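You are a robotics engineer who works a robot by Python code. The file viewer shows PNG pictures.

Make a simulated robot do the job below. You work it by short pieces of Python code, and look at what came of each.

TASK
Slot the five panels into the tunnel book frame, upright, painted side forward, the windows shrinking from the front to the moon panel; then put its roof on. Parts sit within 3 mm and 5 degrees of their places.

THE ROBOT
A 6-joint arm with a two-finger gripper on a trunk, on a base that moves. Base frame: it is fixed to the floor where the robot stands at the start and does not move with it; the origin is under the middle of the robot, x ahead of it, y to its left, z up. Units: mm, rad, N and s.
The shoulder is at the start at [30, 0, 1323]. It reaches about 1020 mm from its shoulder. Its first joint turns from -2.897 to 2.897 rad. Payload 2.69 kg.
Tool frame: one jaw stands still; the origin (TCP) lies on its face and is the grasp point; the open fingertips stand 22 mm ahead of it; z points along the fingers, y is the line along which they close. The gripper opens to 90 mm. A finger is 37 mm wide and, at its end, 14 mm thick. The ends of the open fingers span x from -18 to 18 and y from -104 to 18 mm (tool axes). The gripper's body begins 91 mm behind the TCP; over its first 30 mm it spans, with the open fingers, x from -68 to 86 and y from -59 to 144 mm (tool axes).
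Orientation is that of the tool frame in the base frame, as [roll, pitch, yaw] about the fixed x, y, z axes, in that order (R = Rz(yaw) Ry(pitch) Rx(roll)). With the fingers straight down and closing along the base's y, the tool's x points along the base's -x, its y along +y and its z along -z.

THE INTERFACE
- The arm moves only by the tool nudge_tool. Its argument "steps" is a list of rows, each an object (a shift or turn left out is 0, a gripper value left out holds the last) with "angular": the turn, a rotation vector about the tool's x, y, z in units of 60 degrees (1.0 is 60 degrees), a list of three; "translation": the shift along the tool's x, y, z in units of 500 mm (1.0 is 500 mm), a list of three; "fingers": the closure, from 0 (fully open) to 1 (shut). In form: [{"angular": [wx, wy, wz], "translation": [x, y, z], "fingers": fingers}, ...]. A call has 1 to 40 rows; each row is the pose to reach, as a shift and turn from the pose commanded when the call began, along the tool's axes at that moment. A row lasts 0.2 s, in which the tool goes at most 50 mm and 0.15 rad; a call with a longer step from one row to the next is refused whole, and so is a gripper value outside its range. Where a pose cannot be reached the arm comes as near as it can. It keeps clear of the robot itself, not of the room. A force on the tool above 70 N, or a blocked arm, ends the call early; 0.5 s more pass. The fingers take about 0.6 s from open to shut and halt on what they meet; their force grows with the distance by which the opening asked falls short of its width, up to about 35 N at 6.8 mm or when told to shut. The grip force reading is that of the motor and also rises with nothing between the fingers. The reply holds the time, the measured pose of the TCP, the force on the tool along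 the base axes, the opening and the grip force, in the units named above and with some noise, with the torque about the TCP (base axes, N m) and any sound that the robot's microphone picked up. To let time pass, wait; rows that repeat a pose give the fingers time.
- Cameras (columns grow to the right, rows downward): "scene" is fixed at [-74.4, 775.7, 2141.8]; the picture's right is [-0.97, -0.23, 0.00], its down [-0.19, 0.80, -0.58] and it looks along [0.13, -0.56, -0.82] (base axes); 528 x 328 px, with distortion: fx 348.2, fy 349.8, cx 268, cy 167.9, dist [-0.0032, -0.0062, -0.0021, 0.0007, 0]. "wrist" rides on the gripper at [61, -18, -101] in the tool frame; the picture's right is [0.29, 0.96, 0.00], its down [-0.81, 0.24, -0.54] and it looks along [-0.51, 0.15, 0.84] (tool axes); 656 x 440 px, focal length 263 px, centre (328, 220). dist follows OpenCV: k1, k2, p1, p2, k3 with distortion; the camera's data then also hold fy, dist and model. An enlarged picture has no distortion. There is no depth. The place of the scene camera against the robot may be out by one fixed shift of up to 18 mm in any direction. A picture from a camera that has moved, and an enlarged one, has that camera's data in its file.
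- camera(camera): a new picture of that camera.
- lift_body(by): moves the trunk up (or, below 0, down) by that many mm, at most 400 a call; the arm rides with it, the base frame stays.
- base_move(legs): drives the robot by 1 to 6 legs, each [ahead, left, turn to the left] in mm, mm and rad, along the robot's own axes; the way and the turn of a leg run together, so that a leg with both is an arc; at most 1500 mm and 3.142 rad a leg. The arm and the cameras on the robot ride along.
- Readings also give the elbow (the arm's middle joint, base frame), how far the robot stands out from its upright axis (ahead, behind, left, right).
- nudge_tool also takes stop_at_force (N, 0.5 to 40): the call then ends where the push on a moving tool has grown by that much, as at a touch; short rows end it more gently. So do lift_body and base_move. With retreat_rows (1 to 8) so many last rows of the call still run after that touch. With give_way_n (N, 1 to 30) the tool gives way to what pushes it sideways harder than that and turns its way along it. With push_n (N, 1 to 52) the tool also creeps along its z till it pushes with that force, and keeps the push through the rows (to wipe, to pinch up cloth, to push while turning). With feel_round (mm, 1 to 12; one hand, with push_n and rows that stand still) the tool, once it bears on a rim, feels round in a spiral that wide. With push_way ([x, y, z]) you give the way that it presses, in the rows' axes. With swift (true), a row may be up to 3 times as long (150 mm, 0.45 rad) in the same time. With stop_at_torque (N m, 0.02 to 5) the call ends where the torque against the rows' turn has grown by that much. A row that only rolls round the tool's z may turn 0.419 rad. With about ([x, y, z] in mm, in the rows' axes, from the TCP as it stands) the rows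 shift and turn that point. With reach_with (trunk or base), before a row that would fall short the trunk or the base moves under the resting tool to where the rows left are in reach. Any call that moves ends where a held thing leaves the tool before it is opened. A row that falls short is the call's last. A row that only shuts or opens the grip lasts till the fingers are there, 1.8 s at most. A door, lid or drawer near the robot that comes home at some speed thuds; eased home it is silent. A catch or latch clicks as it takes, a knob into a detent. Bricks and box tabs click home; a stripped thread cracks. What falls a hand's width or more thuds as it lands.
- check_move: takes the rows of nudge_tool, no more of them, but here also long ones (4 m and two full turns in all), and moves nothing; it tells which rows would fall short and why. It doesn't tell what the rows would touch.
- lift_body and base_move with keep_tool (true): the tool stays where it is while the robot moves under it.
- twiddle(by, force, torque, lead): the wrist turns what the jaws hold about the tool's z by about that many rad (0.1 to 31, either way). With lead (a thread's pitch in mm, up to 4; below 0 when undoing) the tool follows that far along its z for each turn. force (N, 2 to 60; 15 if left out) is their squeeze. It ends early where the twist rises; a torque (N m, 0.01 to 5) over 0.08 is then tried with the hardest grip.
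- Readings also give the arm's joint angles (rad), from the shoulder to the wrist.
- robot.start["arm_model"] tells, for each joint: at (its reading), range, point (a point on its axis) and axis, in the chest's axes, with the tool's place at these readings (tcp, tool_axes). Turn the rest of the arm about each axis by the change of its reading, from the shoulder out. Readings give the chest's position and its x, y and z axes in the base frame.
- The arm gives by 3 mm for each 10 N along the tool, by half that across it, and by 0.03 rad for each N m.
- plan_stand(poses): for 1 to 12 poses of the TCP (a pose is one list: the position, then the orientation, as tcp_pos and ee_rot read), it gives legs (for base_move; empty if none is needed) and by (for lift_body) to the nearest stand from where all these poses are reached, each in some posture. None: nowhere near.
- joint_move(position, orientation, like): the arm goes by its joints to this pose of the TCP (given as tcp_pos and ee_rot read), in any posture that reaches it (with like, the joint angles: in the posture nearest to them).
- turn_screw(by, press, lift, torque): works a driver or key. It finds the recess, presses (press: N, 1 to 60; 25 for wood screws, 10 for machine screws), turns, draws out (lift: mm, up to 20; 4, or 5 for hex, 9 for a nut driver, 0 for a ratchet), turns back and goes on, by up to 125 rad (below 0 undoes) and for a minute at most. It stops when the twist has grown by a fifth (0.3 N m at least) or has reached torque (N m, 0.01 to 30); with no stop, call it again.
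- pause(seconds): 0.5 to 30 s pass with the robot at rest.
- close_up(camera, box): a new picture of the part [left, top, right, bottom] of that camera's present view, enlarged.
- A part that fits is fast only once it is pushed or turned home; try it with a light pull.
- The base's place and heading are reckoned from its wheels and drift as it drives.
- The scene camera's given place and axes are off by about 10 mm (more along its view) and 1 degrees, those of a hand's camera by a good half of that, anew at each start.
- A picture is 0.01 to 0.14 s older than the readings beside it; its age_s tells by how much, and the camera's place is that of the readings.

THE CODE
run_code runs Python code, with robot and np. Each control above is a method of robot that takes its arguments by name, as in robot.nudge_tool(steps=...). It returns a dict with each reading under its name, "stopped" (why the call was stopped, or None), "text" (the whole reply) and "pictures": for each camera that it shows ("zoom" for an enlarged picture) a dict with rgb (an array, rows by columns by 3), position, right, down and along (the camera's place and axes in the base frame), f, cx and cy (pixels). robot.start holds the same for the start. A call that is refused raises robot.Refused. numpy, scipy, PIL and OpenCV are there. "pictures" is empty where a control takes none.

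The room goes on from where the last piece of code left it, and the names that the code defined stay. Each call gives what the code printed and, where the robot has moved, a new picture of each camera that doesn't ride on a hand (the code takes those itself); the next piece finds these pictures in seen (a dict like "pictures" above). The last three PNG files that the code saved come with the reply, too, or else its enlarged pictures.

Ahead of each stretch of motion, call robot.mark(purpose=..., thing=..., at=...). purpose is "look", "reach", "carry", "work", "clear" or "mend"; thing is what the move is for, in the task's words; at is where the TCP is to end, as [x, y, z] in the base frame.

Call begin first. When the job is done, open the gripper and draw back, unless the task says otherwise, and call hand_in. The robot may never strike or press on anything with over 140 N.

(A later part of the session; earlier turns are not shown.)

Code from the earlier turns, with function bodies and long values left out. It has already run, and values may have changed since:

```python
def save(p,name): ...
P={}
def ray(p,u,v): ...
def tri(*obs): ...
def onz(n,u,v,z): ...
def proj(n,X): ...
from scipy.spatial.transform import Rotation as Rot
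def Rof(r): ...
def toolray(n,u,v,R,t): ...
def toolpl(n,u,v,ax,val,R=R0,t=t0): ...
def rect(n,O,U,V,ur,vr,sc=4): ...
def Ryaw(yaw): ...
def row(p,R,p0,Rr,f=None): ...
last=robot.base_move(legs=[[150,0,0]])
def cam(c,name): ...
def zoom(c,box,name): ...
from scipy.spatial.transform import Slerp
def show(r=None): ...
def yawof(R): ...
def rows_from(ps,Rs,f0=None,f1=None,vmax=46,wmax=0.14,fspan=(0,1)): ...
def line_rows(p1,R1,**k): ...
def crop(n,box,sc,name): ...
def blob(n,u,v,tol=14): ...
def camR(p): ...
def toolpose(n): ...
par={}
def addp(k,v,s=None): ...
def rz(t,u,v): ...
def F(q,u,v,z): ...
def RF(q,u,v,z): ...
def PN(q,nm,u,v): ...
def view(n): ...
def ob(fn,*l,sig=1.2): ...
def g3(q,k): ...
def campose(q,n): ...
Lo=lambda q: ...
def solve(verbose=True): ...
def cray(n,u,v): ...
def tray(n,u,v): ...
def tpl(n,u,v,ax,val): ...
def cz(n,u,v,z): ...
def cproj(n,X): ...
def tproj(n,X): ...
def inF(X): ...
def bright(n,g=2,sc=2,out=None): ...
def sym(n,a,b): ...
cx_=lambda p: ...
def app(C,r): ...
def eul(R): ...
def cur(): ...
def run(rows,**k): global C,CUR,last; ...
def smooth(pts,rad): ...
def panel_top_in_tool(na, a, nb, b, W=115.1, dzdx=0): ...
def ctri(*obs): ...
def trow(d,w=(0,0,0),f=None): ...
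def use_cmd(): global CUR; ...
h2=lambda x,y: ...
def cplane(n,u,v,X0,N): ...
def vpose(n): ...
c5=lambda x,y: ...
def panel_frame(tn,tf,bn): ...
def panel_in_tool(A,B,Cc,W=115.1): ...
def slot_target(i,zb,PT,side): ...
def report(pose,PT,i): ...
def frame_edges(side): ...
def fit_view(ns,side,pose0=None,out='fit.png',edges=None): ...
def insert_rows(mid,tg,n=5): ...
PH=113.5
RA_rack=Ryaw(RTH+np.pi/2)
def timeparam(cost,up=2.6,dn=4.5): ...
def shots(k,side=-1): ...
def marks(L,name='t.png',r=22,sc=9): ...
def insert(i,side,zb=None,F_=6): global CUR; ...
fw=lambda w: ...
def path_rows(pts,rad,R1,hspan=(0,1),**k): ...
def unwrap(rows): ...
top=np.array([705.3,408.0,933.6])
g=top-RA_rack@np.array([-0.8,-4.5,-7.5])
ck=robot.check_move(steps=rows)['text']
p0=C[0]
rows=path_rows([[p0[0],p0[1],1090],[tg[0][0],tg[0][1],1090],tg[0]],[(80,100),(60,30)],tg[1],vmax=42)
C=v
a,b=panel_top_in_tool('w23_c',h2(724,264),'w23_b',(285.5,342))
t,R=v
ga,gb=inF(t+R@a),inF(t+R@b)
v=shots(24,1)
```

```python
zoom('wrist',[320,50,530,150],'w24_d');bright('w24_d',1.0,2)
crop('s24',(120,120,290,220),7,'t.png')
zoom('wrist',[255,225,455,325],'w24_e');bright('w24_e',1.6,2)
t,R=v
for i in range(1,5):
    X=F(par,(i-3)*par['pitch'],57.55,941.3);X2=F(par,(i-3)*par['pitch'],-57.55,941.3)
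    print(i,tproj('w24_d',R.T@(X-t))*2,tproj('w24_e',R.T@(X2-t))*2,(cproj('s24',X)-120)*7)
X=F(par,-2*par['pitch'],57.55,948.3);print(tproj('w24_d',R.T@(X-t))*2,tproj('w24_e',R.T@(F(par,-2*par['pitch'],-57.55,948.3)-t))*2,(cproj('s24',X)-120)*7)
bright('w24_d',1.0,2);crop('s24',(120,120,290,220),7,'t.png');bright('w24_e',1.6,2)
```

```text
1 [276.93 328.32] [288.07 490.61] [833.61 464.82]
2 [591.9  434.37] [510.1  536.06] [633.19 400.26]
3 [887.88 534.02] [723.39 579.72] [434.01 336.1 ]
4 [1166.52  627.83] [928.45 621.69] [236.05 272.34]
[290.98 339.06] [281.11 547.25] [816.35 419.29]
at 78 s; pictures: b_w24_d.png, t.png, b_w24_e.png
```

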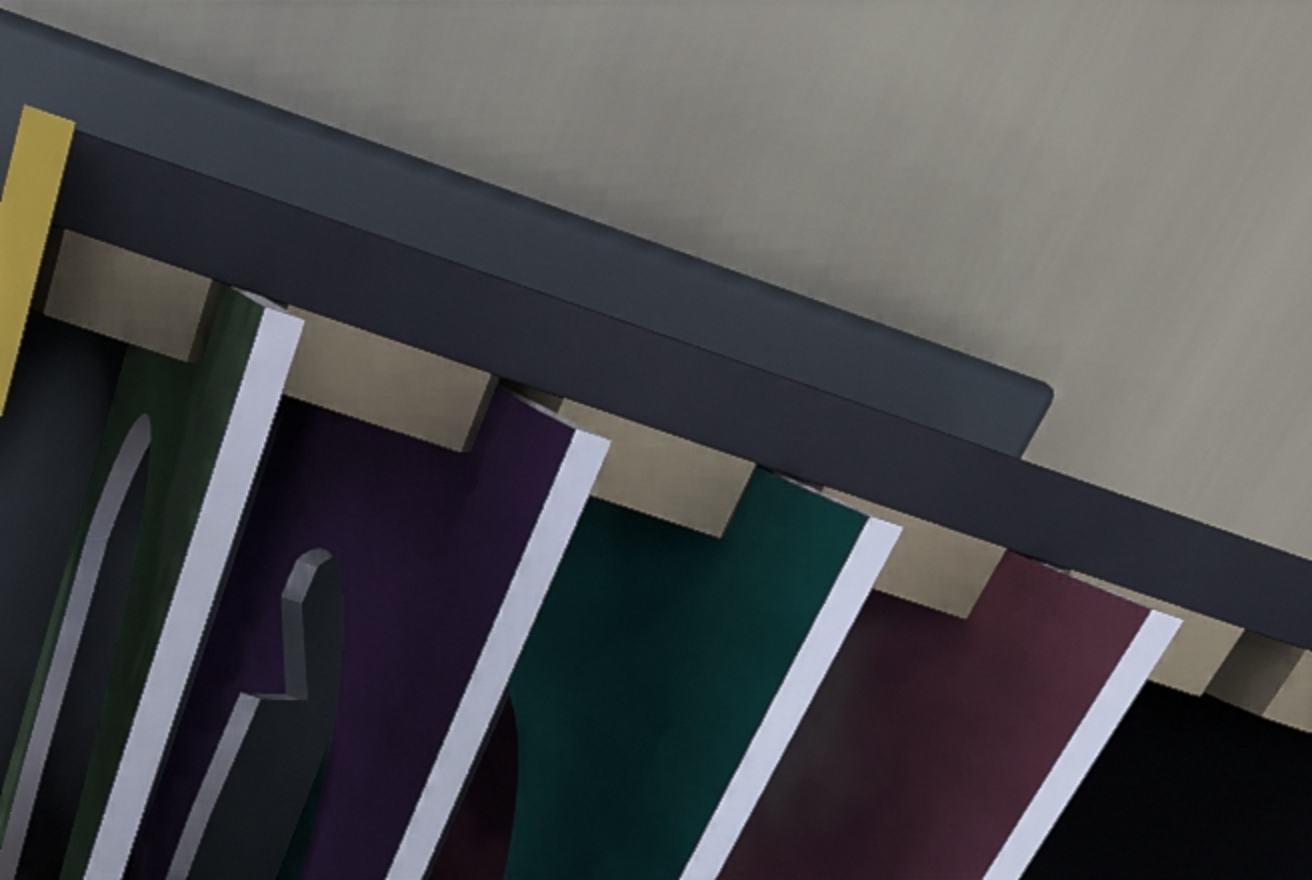

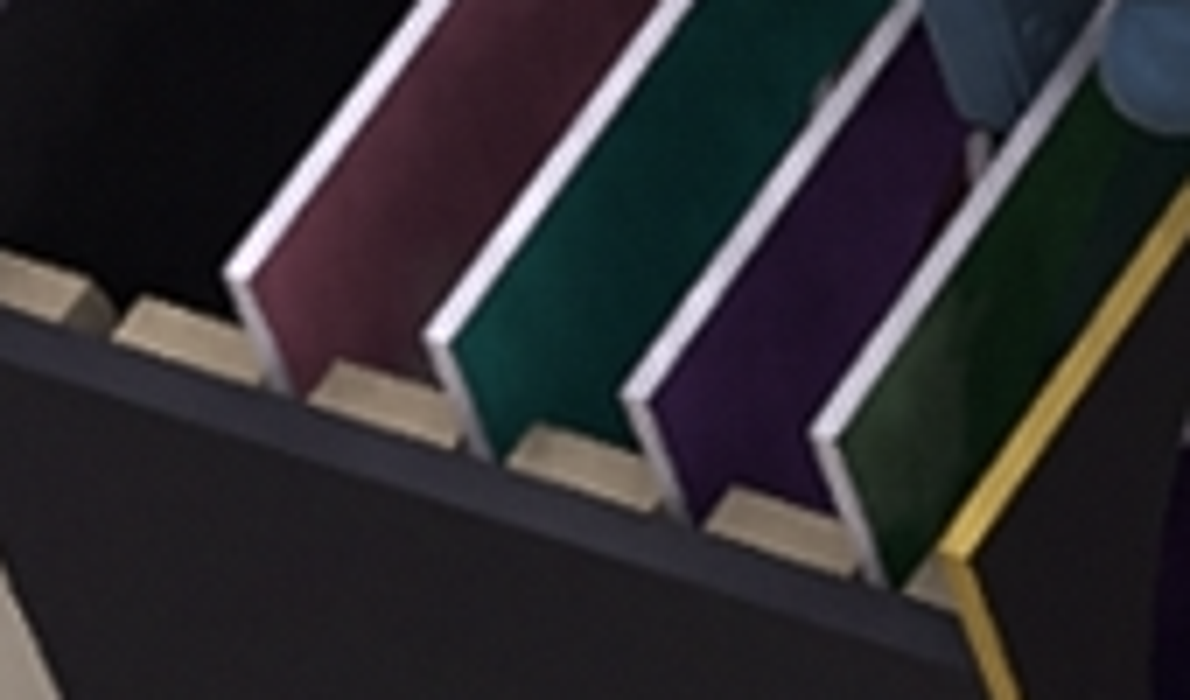

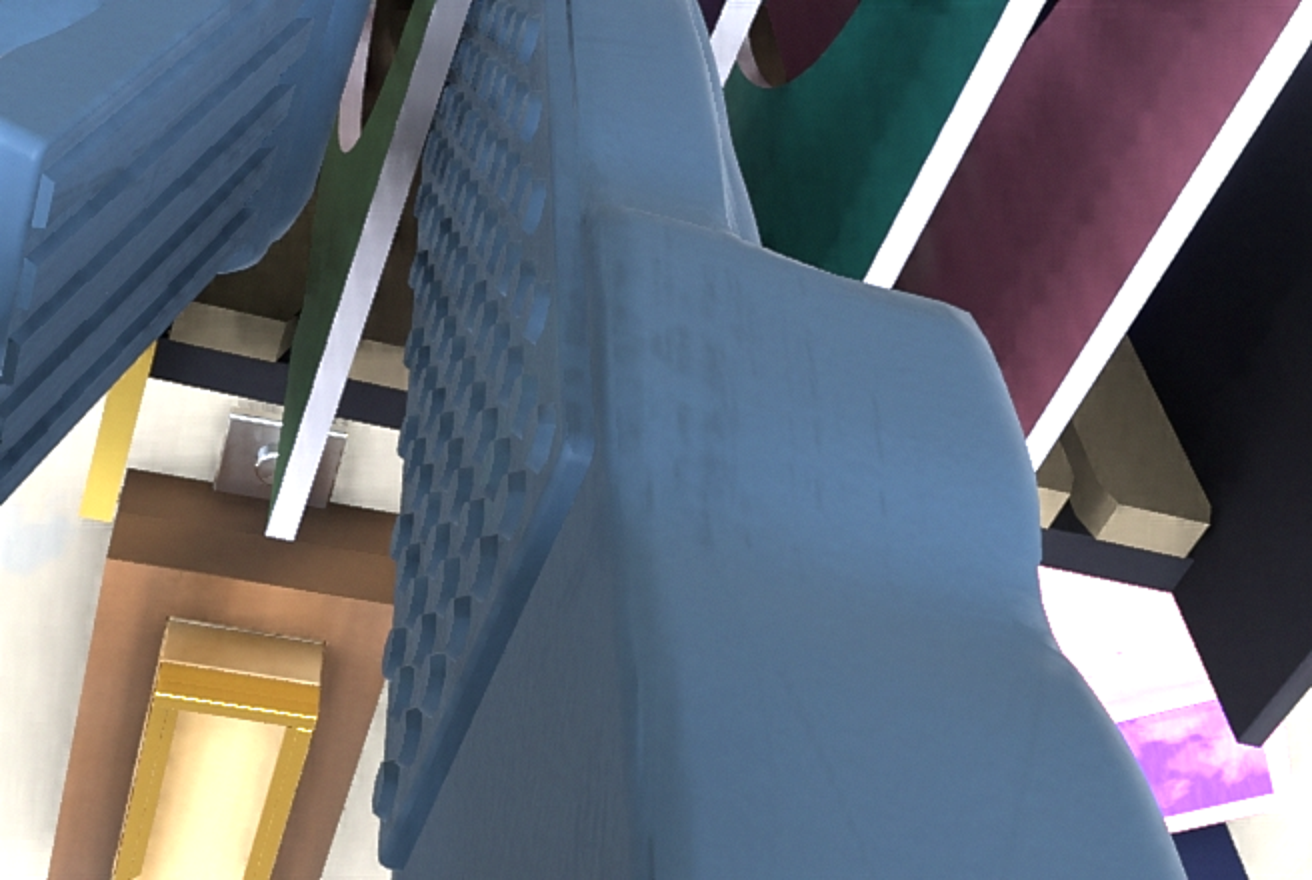

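```python
C=v;use_cmd()
dzt=C[0][2]-(941.3+19.0-1.5);print(dzt)
robot.mark(purpose='work',thing='green panel',at=list(C[0]+C[1]@np.array([0,-8,dzt])))
w_=[0.03,0,0]
rows=[trow([0,0,-10]),trow([0,-0.5,-17],[0.008,0,0]),trow([0,-7.5,-17],w_),trow([0,-8,-12],w_),trow([0,-8,-8],w_),trow([0,-8,-5],w_),trow([0,-8,-3],w_),trow([0,-8,dzt],w_)]
print(robot.check_move(steps=rows)['text'])
run(rows,stop_at_force=8);print(last['text'])
v=shots(25,1);print(inF(v[0]))
zoom('scene',[148,122,204,172],'s25');crop('s25',(120,120,290,220),7,'t.png')
```

```text
-1.362909397653425
every row is in reach
t 80.2 p [547.3, -96.9, 957.8] rpy [-179.22   -0.06   81.53] F [-1.1, 0.4, 1.6] T [0.03, 0.0, -0.03] w 8.0 g 0.0 stop None
   cam [545.05 -95.82 957.44] [-179.21    0.08   81.47] cmd [544.2  -94.84 958.69] [-179.05    0.09   81.63]
time: 80.2
tcp_pos: [547.3, -96.9, 957.8]
ee_rot: [-3.128, -0.001, 1.423]
wrist_force: [-1.1, 0.4, 1.6]
ft_torque: [0.03, 0.0, -0.03]
width: 8.0
grip_force: 0.0
joint angles: [0.265, 0.822, 0.0, 2.286, -0.038, 0.044, 1.497]
elbow: [494.7, -82.6, 1571.6]
joints allow a turn about the tool's z of: [1.745, -4.712]
trunk travel left (down, up): [-392.0, 148.0]
robot x, y, heading: [154.3, 5.7, 0.004]
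stands out: [547.0, 270.0, 270.0, 270.0]
chest position: [156.8, -0.5, 1322.5]
chest axes: [[1.0, 0.0044, -0.0029], [-0.0044, 1.0, 0.0006], [0.0029, -0.0006, 1.0]]
fit n 93 inl 86 med mm 0.07874564099819975 dx [-1.11  1.2   1.5 ] [-0.   -0.    0.07]
[-52.88  -0.28 958.95]
at 80 s; pictures: scene, fit.png, s25.png, t.png
```

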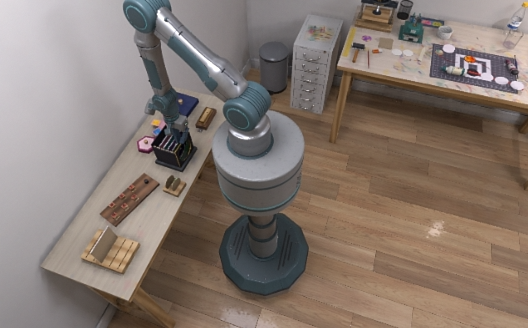

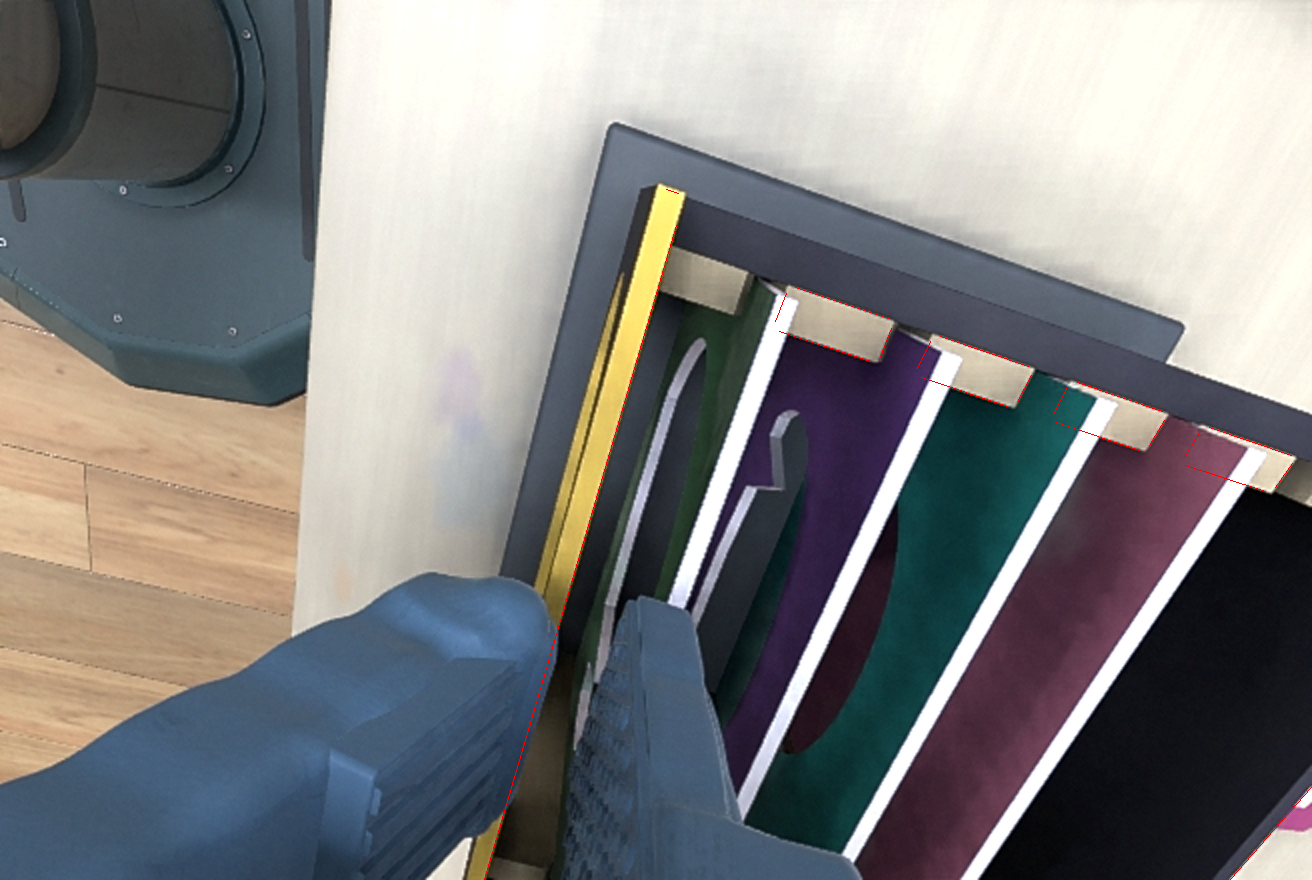

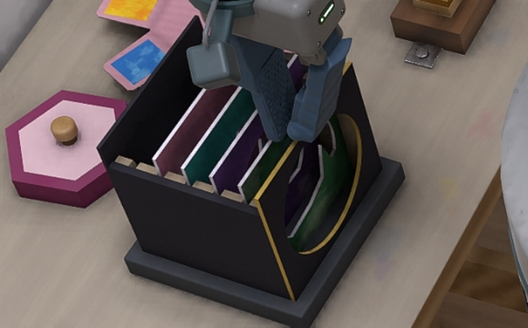

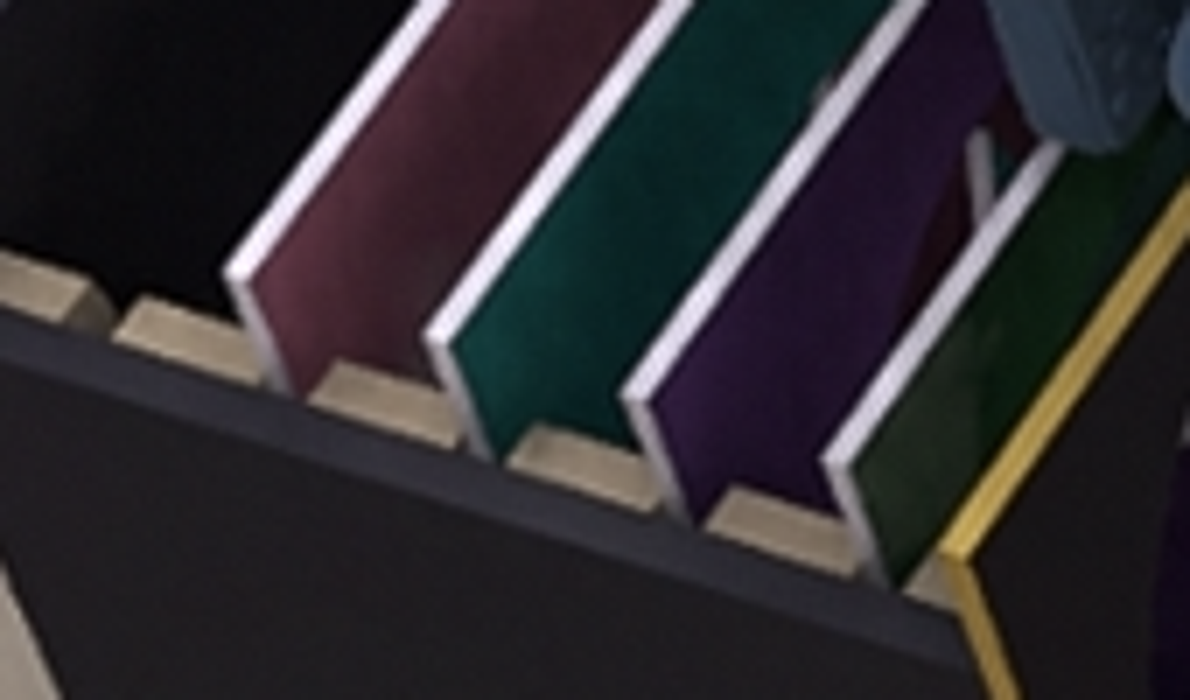

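```python
C=v;use_cmd()
run([trow([0,0,2.0])],stop_at_force=10)
v=shots(26,1);print(inF(v[0]))
zoom('scene',[148,122,204,172],'s26');crop('s26',(120,120,290,220),7,'t.png')
if last['stopped']:C=v
use_cmd()
top=np.array([705.3+1.9-35.5,408.0+3.1,933.4]);g=top-RA_rack@np.array([0,-4.5,-7]);print(g)
robot.mark(purpose='reach',thing='moon panel',at=list(g))
p0=C[0]
timeparam.__defaults__=(4,4.5)
rows=path_rows([[p0[0],p0[1],1025],[g[0],g[1],1025],g],[(45,90),(90,45)],RA_rack,vmax=44,f0=fw(7.5),f1=fw(15),fspan=(0.2,0.21));print(len(rows))
timeparam.__defaults__=(2.6,4.5)
ck=robot.check_move(steps=rows)['text'];print(ck)
if ck.startswith('every') and last['wrist_force'][2]>3:
    run(rows)
    zoom('wrist',[280,40,430,140],'w27_a');zoom('wrist',[215,150,415,330],'w27_b')
```

```text
t 80.7 p [547.0, -96.0, 957.7] rpy [-179.34   -0.06   81.53] F [-0.8, 0.6, 3.7] T [-0.04, -0.03, 0.03] w 8.0 g 0.1 stop None
   cam [545.62 -96.94 957.28] [-179.47    0.04   81.38] cmd [543.91 -94.62 956.95] [-179.21    0.08   81.54]
fit n 94 inl 88 med mm 0.07044910030347835 dx [-1.79  1.96  0.44] [-0.    0.    0.14]
[-52.94  -0.65 957.73]
[676.18 410.7  926.4 ]
18
every row is in reach
t 85.5 p [678.4, 408.7, 926.7] rpy [-179.91    0.     84.57] F [-0.2, -0.5, 0.6] T [-0.02, 0.01, -0.01] w 14.5 g 0.0 stop None
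   cam [677.44 409.35 927.21] [-179.98    0.02   84.59] cmd [676.18 410.7  926.4 ] [180.    -0.    84.84]
at 85 s; pictures: scene, t.png, w27_a.png, w27_b.png
```

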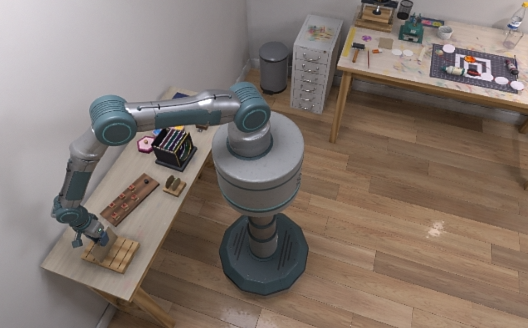

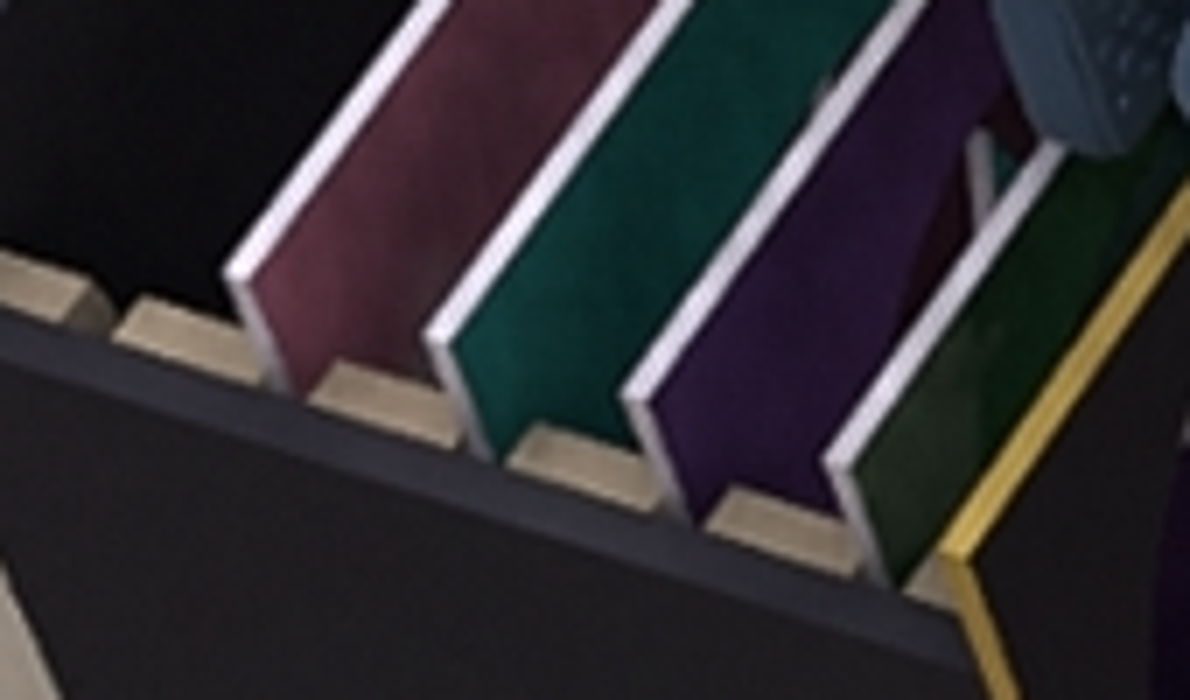

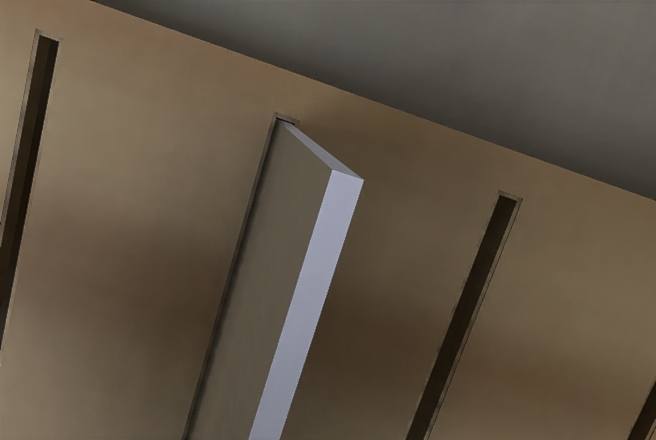

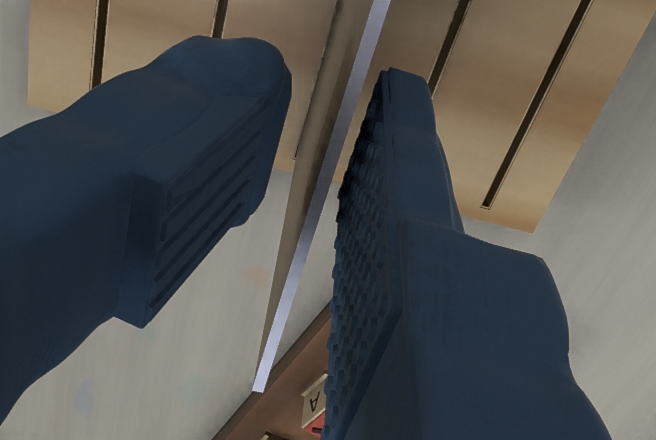

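```python
a,b=panel_top_in_tool('w27_a',(348,175),'w27_b',(258,391.5));ft=tpl('w27_a',288,124,2,a[2]+101.2);print(a,b,ft)
dy=(ft[1]+1.0);dx=(a[0]+b[0])/2;dz=a[2]+7.5;wz=(a[1]-b[1])/115.1+0.002
print(dx,dy,dz,wz)
run([trow([dx*.8,dy,dz],[0,0,wz],f=fw(9)),trow([dx*.8,dy,dz],[0,0,wz],f=1.0)])
zoom('wrist',[280,40,430,140],'w28_a');zoom('wrist',[215,150,415,330],'w28_b')
```

```text
[59.21 -4.52 -6.54] [-55.89  -3.91  -6.54] [59.06 -3.93 94.66]
1.655944328548152 -2.9301296483739385 0.9614113860102691 -0.0032943806364939977
t 86.1 p [676.4, 410.8, 925.4] rpy [-179.79    0.06   85.03] F [-0.3, -0.4, 1.3] T [0.02, 0.05, -0.05] w 2.3 g 31.2 stop None
   cam [676.13 411.13 926.16] [-179.75    0.04   84.97] cmd [673.38 412.28 925.44] [180.     0.    85.03]
at 86 s; pictures: scene, w28_a.png, w28_b.png
```

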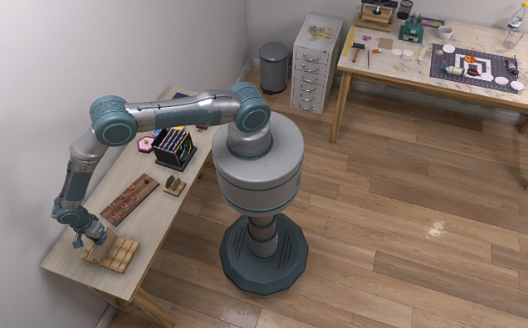

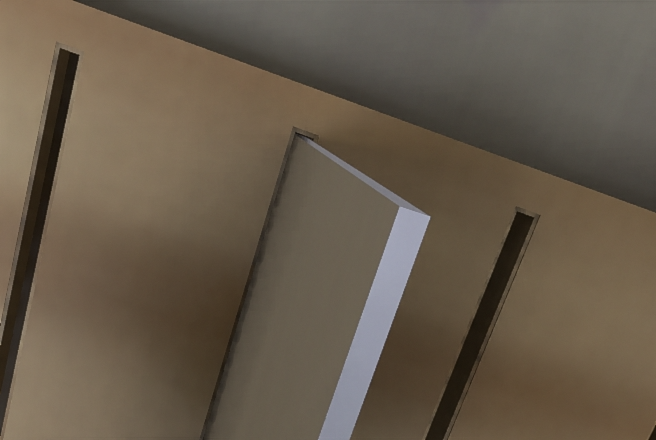

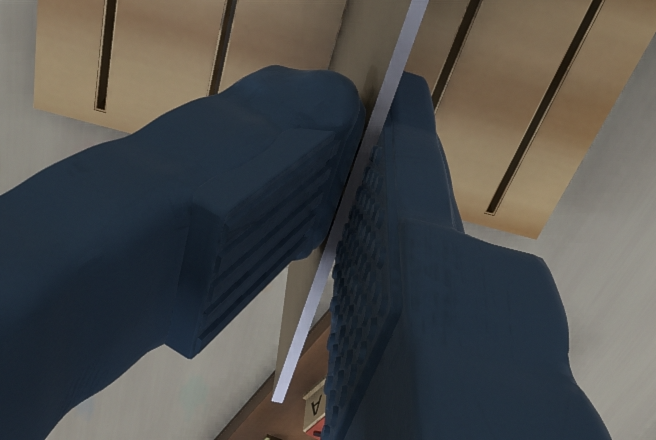

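```python
a,b=panel_top_in_tool('w28_a',(415,211),'w28_b',(277.5,402));print(a,b)
PT=panel_frame(a,b,a+[-0.3,-1.3,PH])
use_cmd();p0=C[0]
tg=slot_target(5,par['zr']+7,PT,-1);e=tg[0]+[-2.5,-0.8,0]
robot.mark(purpose='carry',thing='moon panel',at=list(slot_target(5,851,PT,-1)[0]))
rows=unwrap(path_rows([[p0[0],p0[1],1090],[e[0],e[1],1090],e],[(90,80),(50,22)],tg[1],hspan=(0.01,0.95),vmax=42,wmax=0.146));print(len(rows))
print(np.array([np.r_[app(C,r)[0],np.degrees(yawof(app(C,r)[1]))] for r in rows[-8:]]))
ck=robot.check_move(steps=rows)['text'];print(ck)
if ck.startswith('every'):
    run(rows);print(last['joint angles']);v=shots(29,-1)
```

```text
[58.47  0.84 -7.66] [-56.63   0.82  -7.66]
29
[[ 645.29   -1.99 1090.    233.14]
 [ 643.76  -24.47 1090.    241.28]
 [ 642.24  -46.94 1090.    249.42]
 [ 640.72  -69.41 1089.66  257.55]
 [ 638.97  -95.17 1084.54  262.03]
 [ 638.12 -107.76 1062.94  262.03]
 [ 638.12 -107.76 1044.78  262.03]
 [ 638.12 -107.76 1035.7   262.03]]
every row is in reach
t 93.0 p [642.5, -110.2, 1035.2] rpy [179.28  -0.34 -98.15] F [1.4, -0.7, 0.6] T [0.03, -0.01, -0.02] w 2.3 g 31.2 stop None
   cam [ 641.48 -108.5  1035.26] [179.25  -0.36 -98.2 ] cmd [ 638.12 -107.76 1035.7 ] [179.34   0.   -97.97]
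[0.239, 0.703, 0.0, 2.051, -0.017, 0.396, -1.646]
fit n 126 inl 114 med mm 0.05686371908981021 dx [0.38 0.24 0.48] [ 0.01 -0.01  0.09]
at 93 s; pictures: scene, w29_a.png, w29_b.png, fit.png
```

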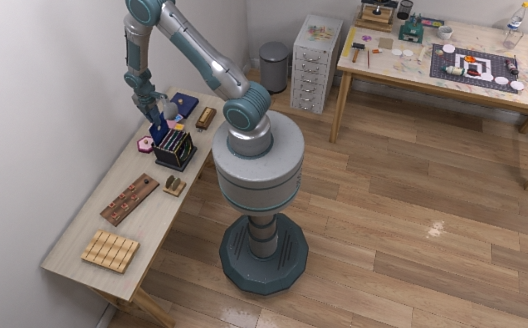

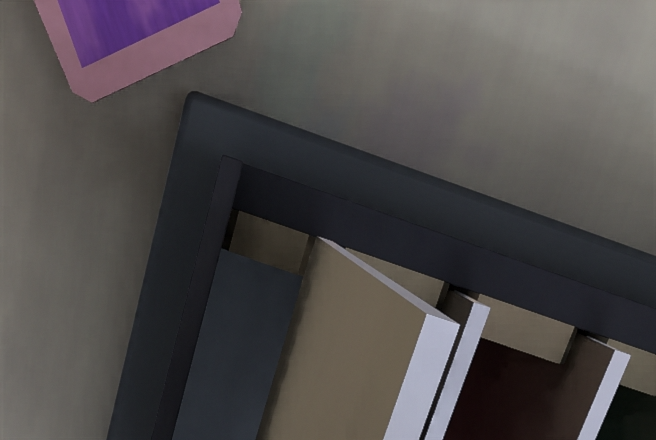

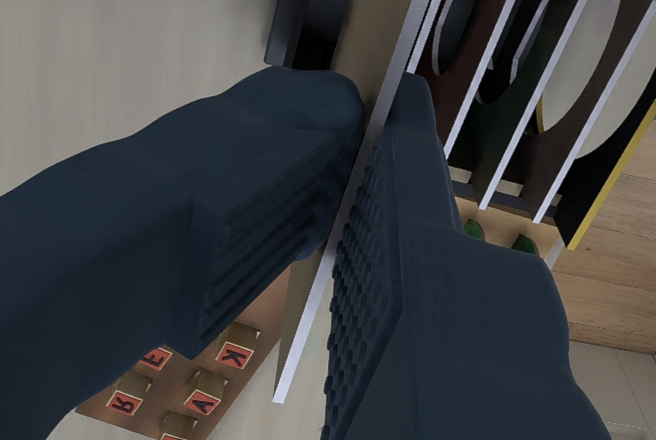

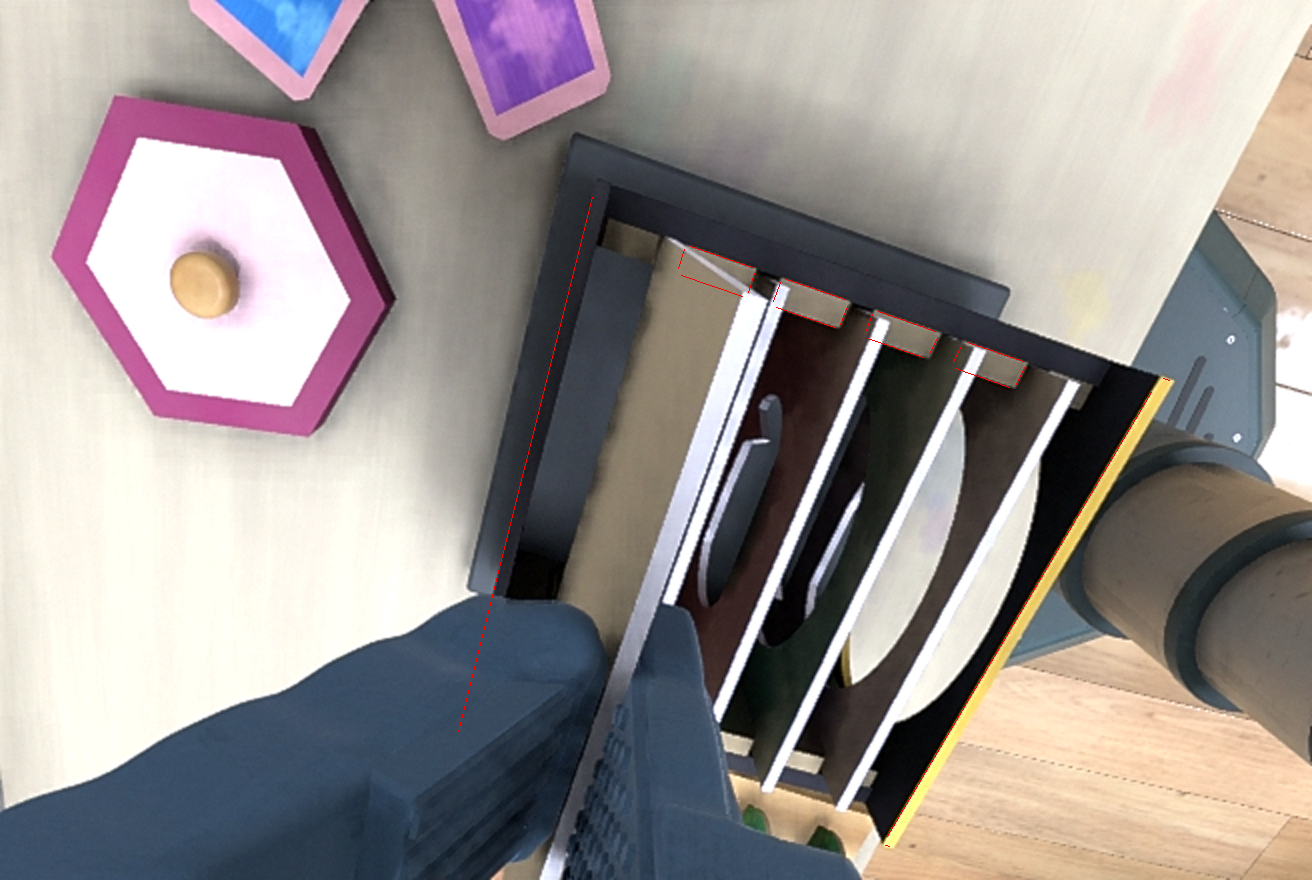

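```python
L=[('w29_a',443,318.5),('w29_b',278,402),('w29_a',324,238)];marks(L)
PT=panel_in_tool(*L);report(v,PT,5)
zoom('scene',[140,108,200,168],'s29');bright('s29',1.7,3)
```

```text
panel in tool [58.4   0.84 -7.1 ] [-56.7    0.94  -7.57] [ 57.93  -0.57 106.39]
bot near [  1.21 -58.78 929.71]
bot far [  1.38  56.32 929.47]
top mid [   1.36   -0.99 1043.09]
at 93 s; pictures: t.png, s29.png, b_s29.png
```

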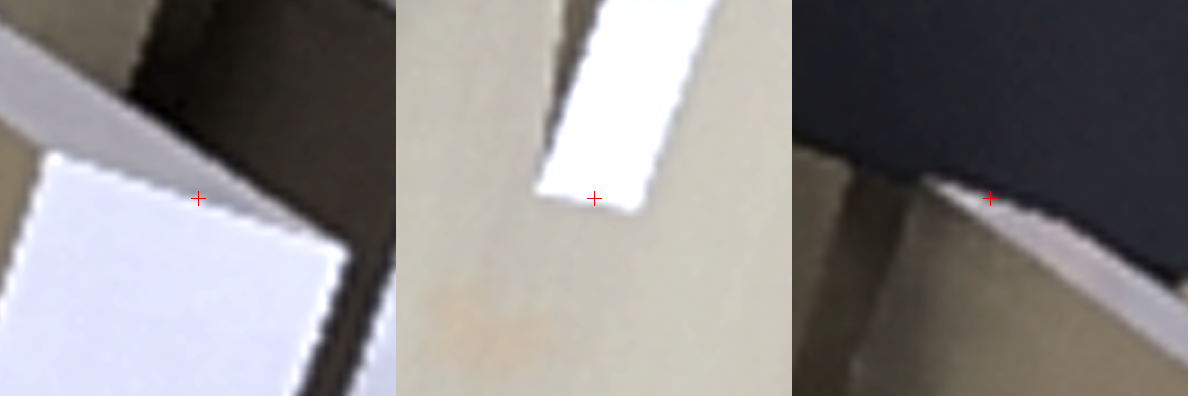

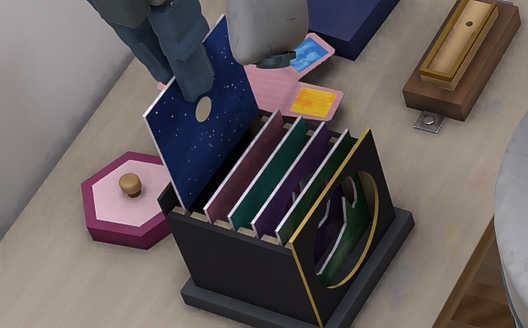

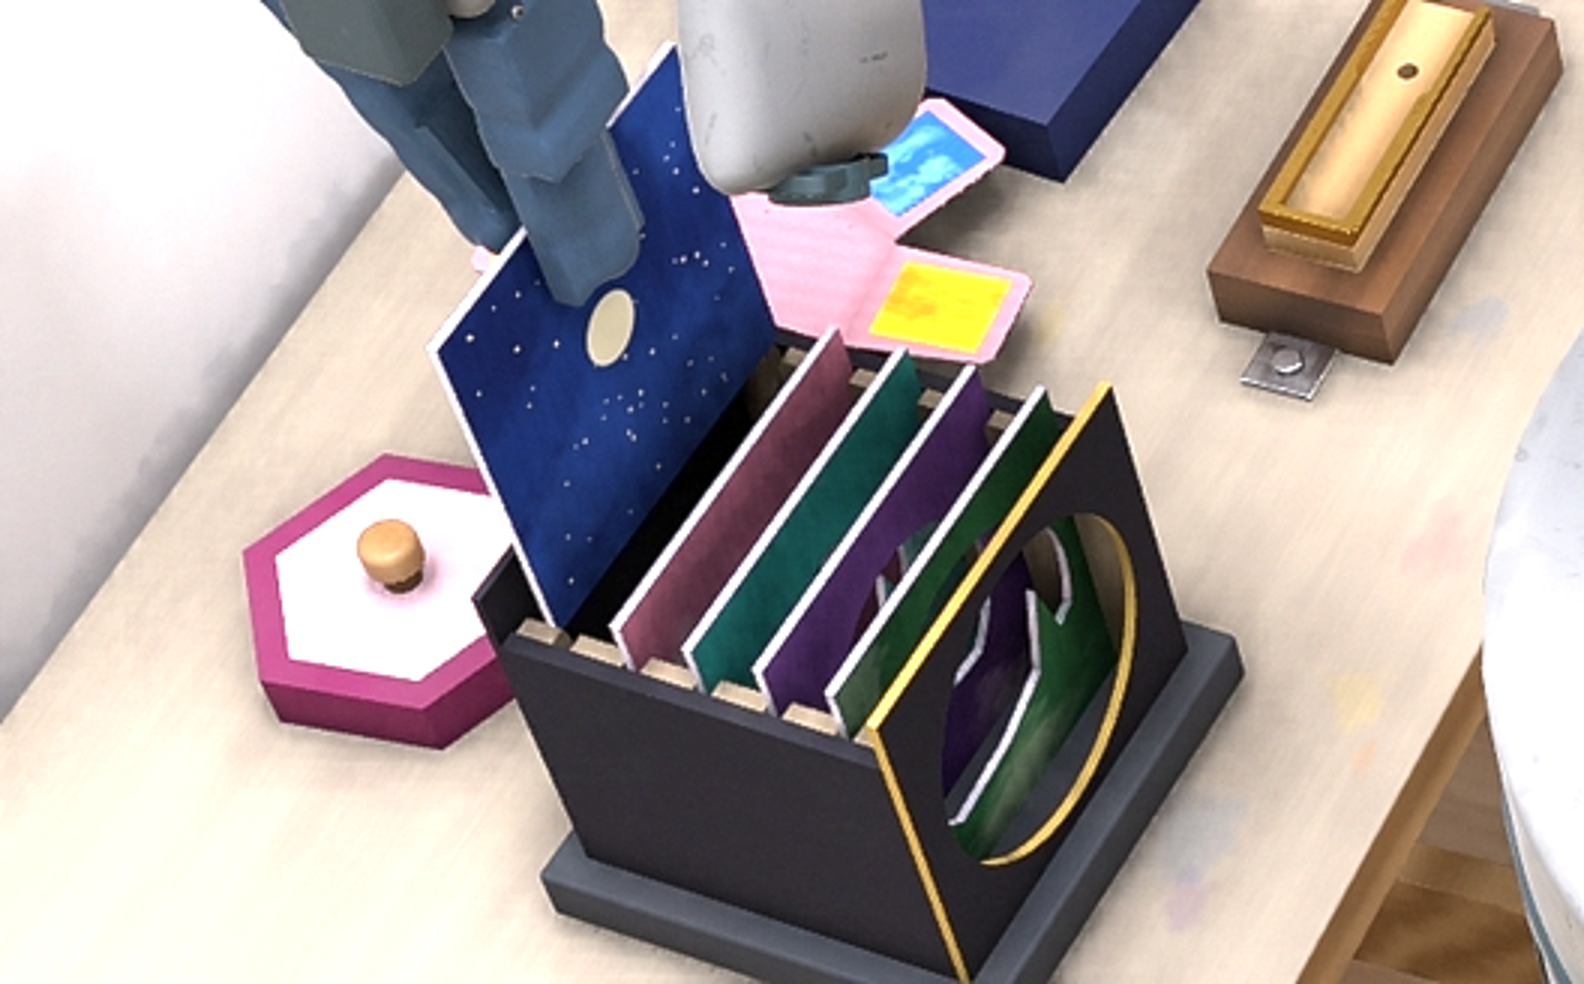

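```python
zb=par['zt']+14-PT[0][2]-PH
CUR=v
tg=slot_target(5,zb,PT,-1);mid=slot_target(5,par['zr']+3,PT,-1);o=rz(par['fth'],0.2,-0.55)
run(insert_rows((mid[0]+o,mid[1]),(tg[0]+o,tg[1])),stop_at_force=5)
v=shots(30,-1);report(v,PT,5);zoom('scene',[148,122,204,172],'s30')
```

```text
t 94.2 p [640.3, -109.7, 1028.7] rpy [179.05   0.   -98.09] F [1.3, -1.2, -0.7] T [-0.13, -0.01, 0.03] w 2.3 g 31.0 stop stopped in row 2: the force on the tool changed by as much as was asked; the commanded pose now lies on the row's line, as far along as the tool got
   cam [ 639.81 -108.16 1028.8 ] [179.16   0.12 -98.07] cmd [ 637.22 -106.68  956.7 ] [179.38   0.12 -97.89]
fit n 127 inl 116 med mm 0.06591976086008479 dx [ 0.47  0.57 -0.6 ] [-0.   -0.01 -0.04]
bot near [ -0.6  -57.46 921.69]
bot far [ -0.45  57.64 922.4 ]
top mid [  -0.29   -0.61 1035.55]
at 94 s; pictures: scene, w30_b.png, fit.png, s30.png
```

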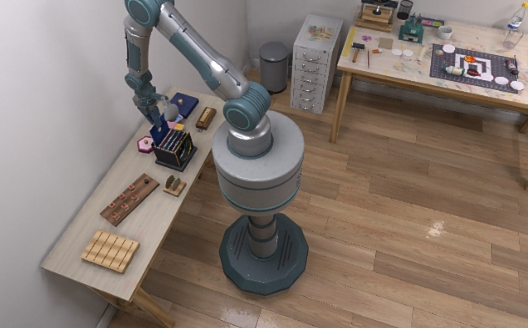

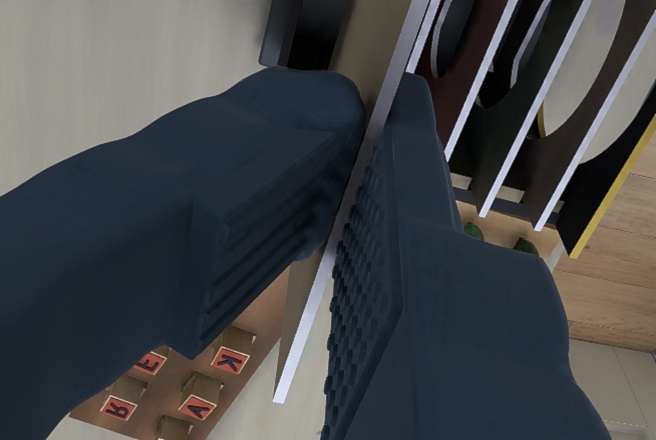

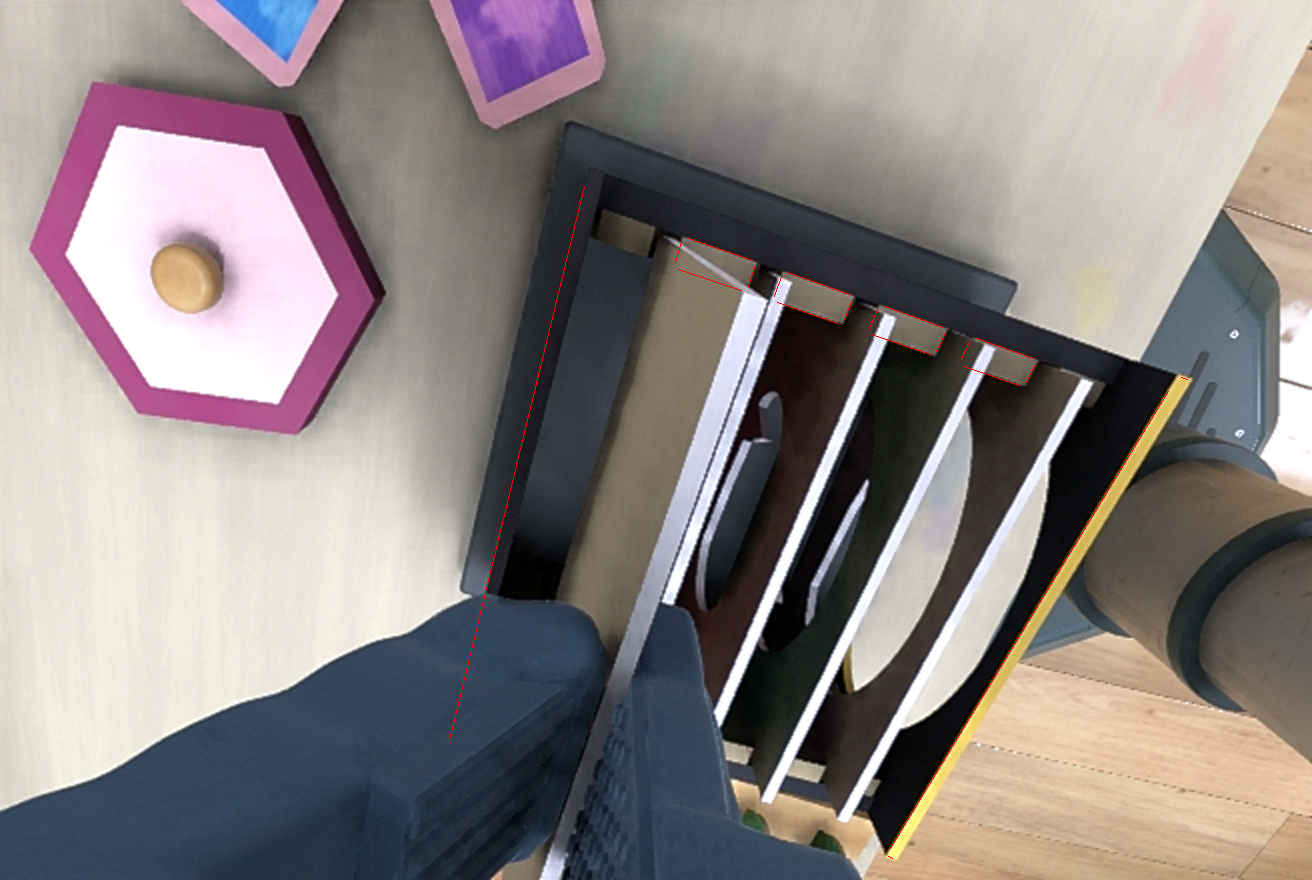

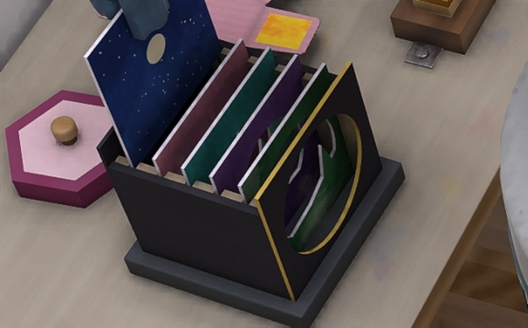

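```python
CUR=v
tg=slot_target(5,zb,PT,-1);p0,Rr=CUR
sl=Slerp([0,1],Rot.from_matrix([Rr,tg[1]]))
rows=[row(p0+[0,0,-4],Rr,p0,Rr)]+[row(p0+(tg[0]-p0)*k/5,sl(k/5*0.8).as_matrix(),p0,Rr) for k in range(1,6)]
run(rows,stop_at_force=6)
v=shots(31,-1);report(v,PT,5);zoom('scene',[148,122,204,172],'s31')
```

```text
t 97.5 p [641.4, -108.9, 956.7] rpy [179.39  -0.11 -97.8 ] F [0.7, -0.5, -1.6] T [-0.09, 0.03, -0.06] w 2.3 g 30.9 stop None
   cam [ 640.52 -107.67  957.51] [179.44  -0.16 -97.8 ] cmd [ 637.86 -106.19  885.23] [179.48  -0.16 -97.83]
fit n 88 inl 86 med mm 0.09144909052136971 dx [-0.01  0.5   0.05] [ 0.03 -0.    0.08]
bot near [  0.46 -57.48 851.3 ]
bot far [ -0.17  57.62 851.5 ]
top mid [ -0.15  -0.13 964.9 ]
at 98 s; pictures: scene, w31_b.png, fit.png, s31.png
```

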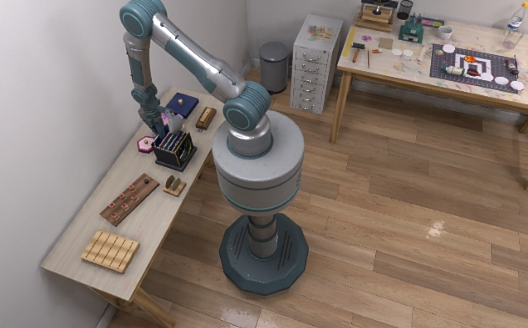

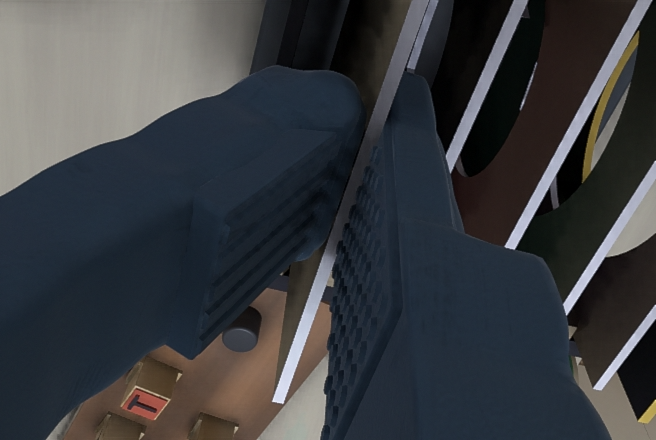

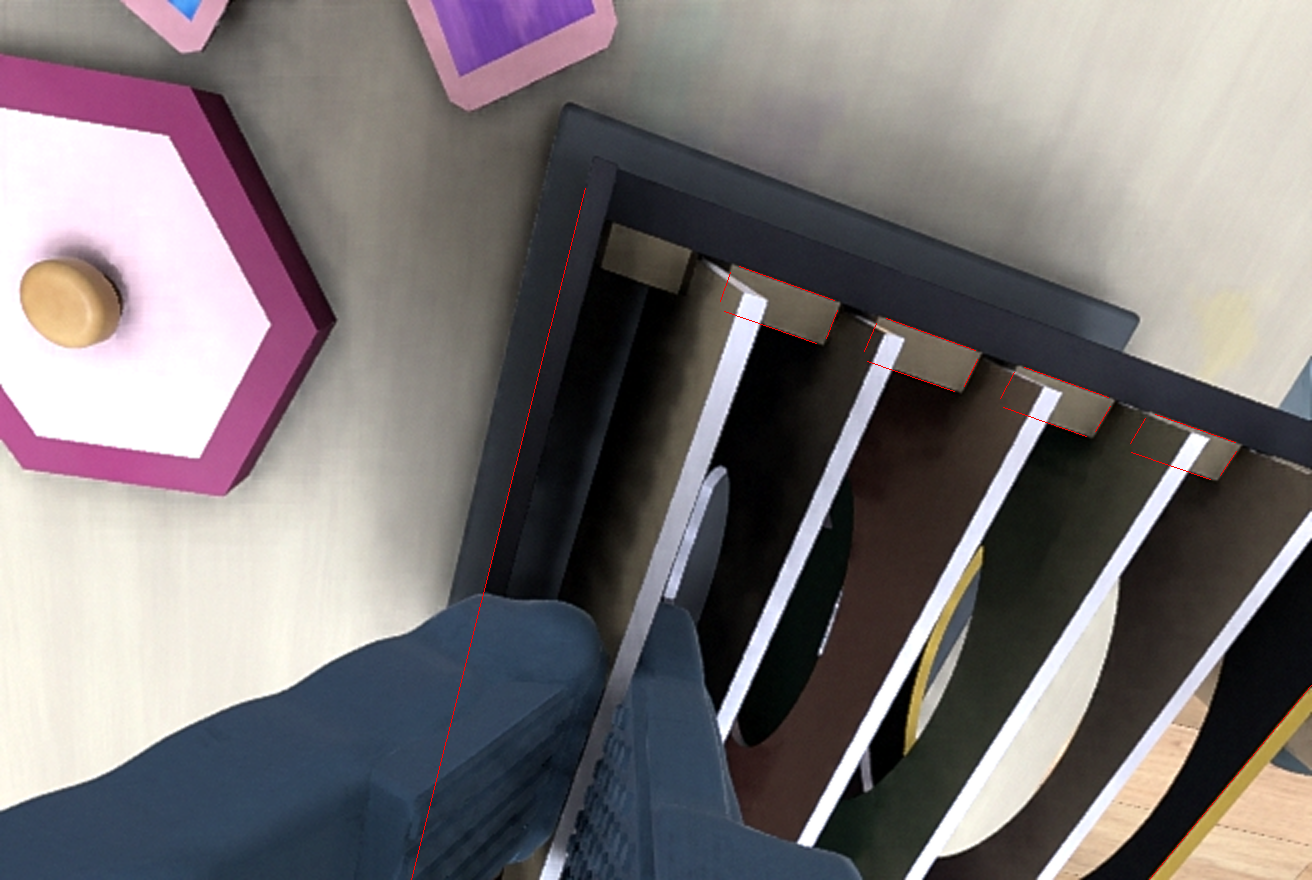

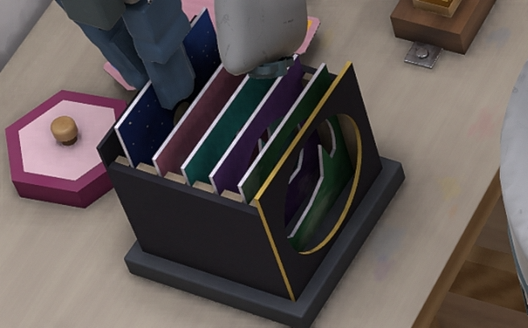

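```python
C=v;use_cmd()
robot.mark(purpose='clear',thing='moon panel',at=list(C[0]))
run([trow([0,0.8,-0.5],f=fw(7.5))]);print(last['text'].splitlines()[-1])
v=shots(32,-1);zoom('wrist',[320,50,530,150],'w32_d');zoom('wrist',[215,150,415,330],'w32_b');P['s32']=robot.close_up(camera='scene',box=[148,122,204,172])['pictures']['zoom'];crop('s32',(90,110,280,215),7,'t.png')
print((cproj('s32',F(par,2*par['pitch'],57.55,941.3))-[90,110])*7)
```

```text
t 98.3 p [641.1, -107.3, 958.2] rpy [179.28  -0.11 -97.8 ] F [-0.3, 0.4, 0.6] T [0.04, 0.0, -0.03] w 8.3 g 0.1 stop None
   cam [ 640.77 -107.64  958.6 ] [179.4   -0.09 -97.79] cmd [ 639.73 -107.06  958.06] [179.44  -0.14 -97.72]
chest axes: [[1.0, 0.0045, -0.0033], [-0.0045, 1.0, 0.0007], [0.0033, -0.0007, 1.0]]
fit n 81 inl 64 med mm 0.07823902941187871 dx [2.17 1.23 3.56] [-0.02  0.01  0.02]
[249.29 278.96]
at 98 s; pictures: scene, w32_d.png, w32_b.png, t.png
```

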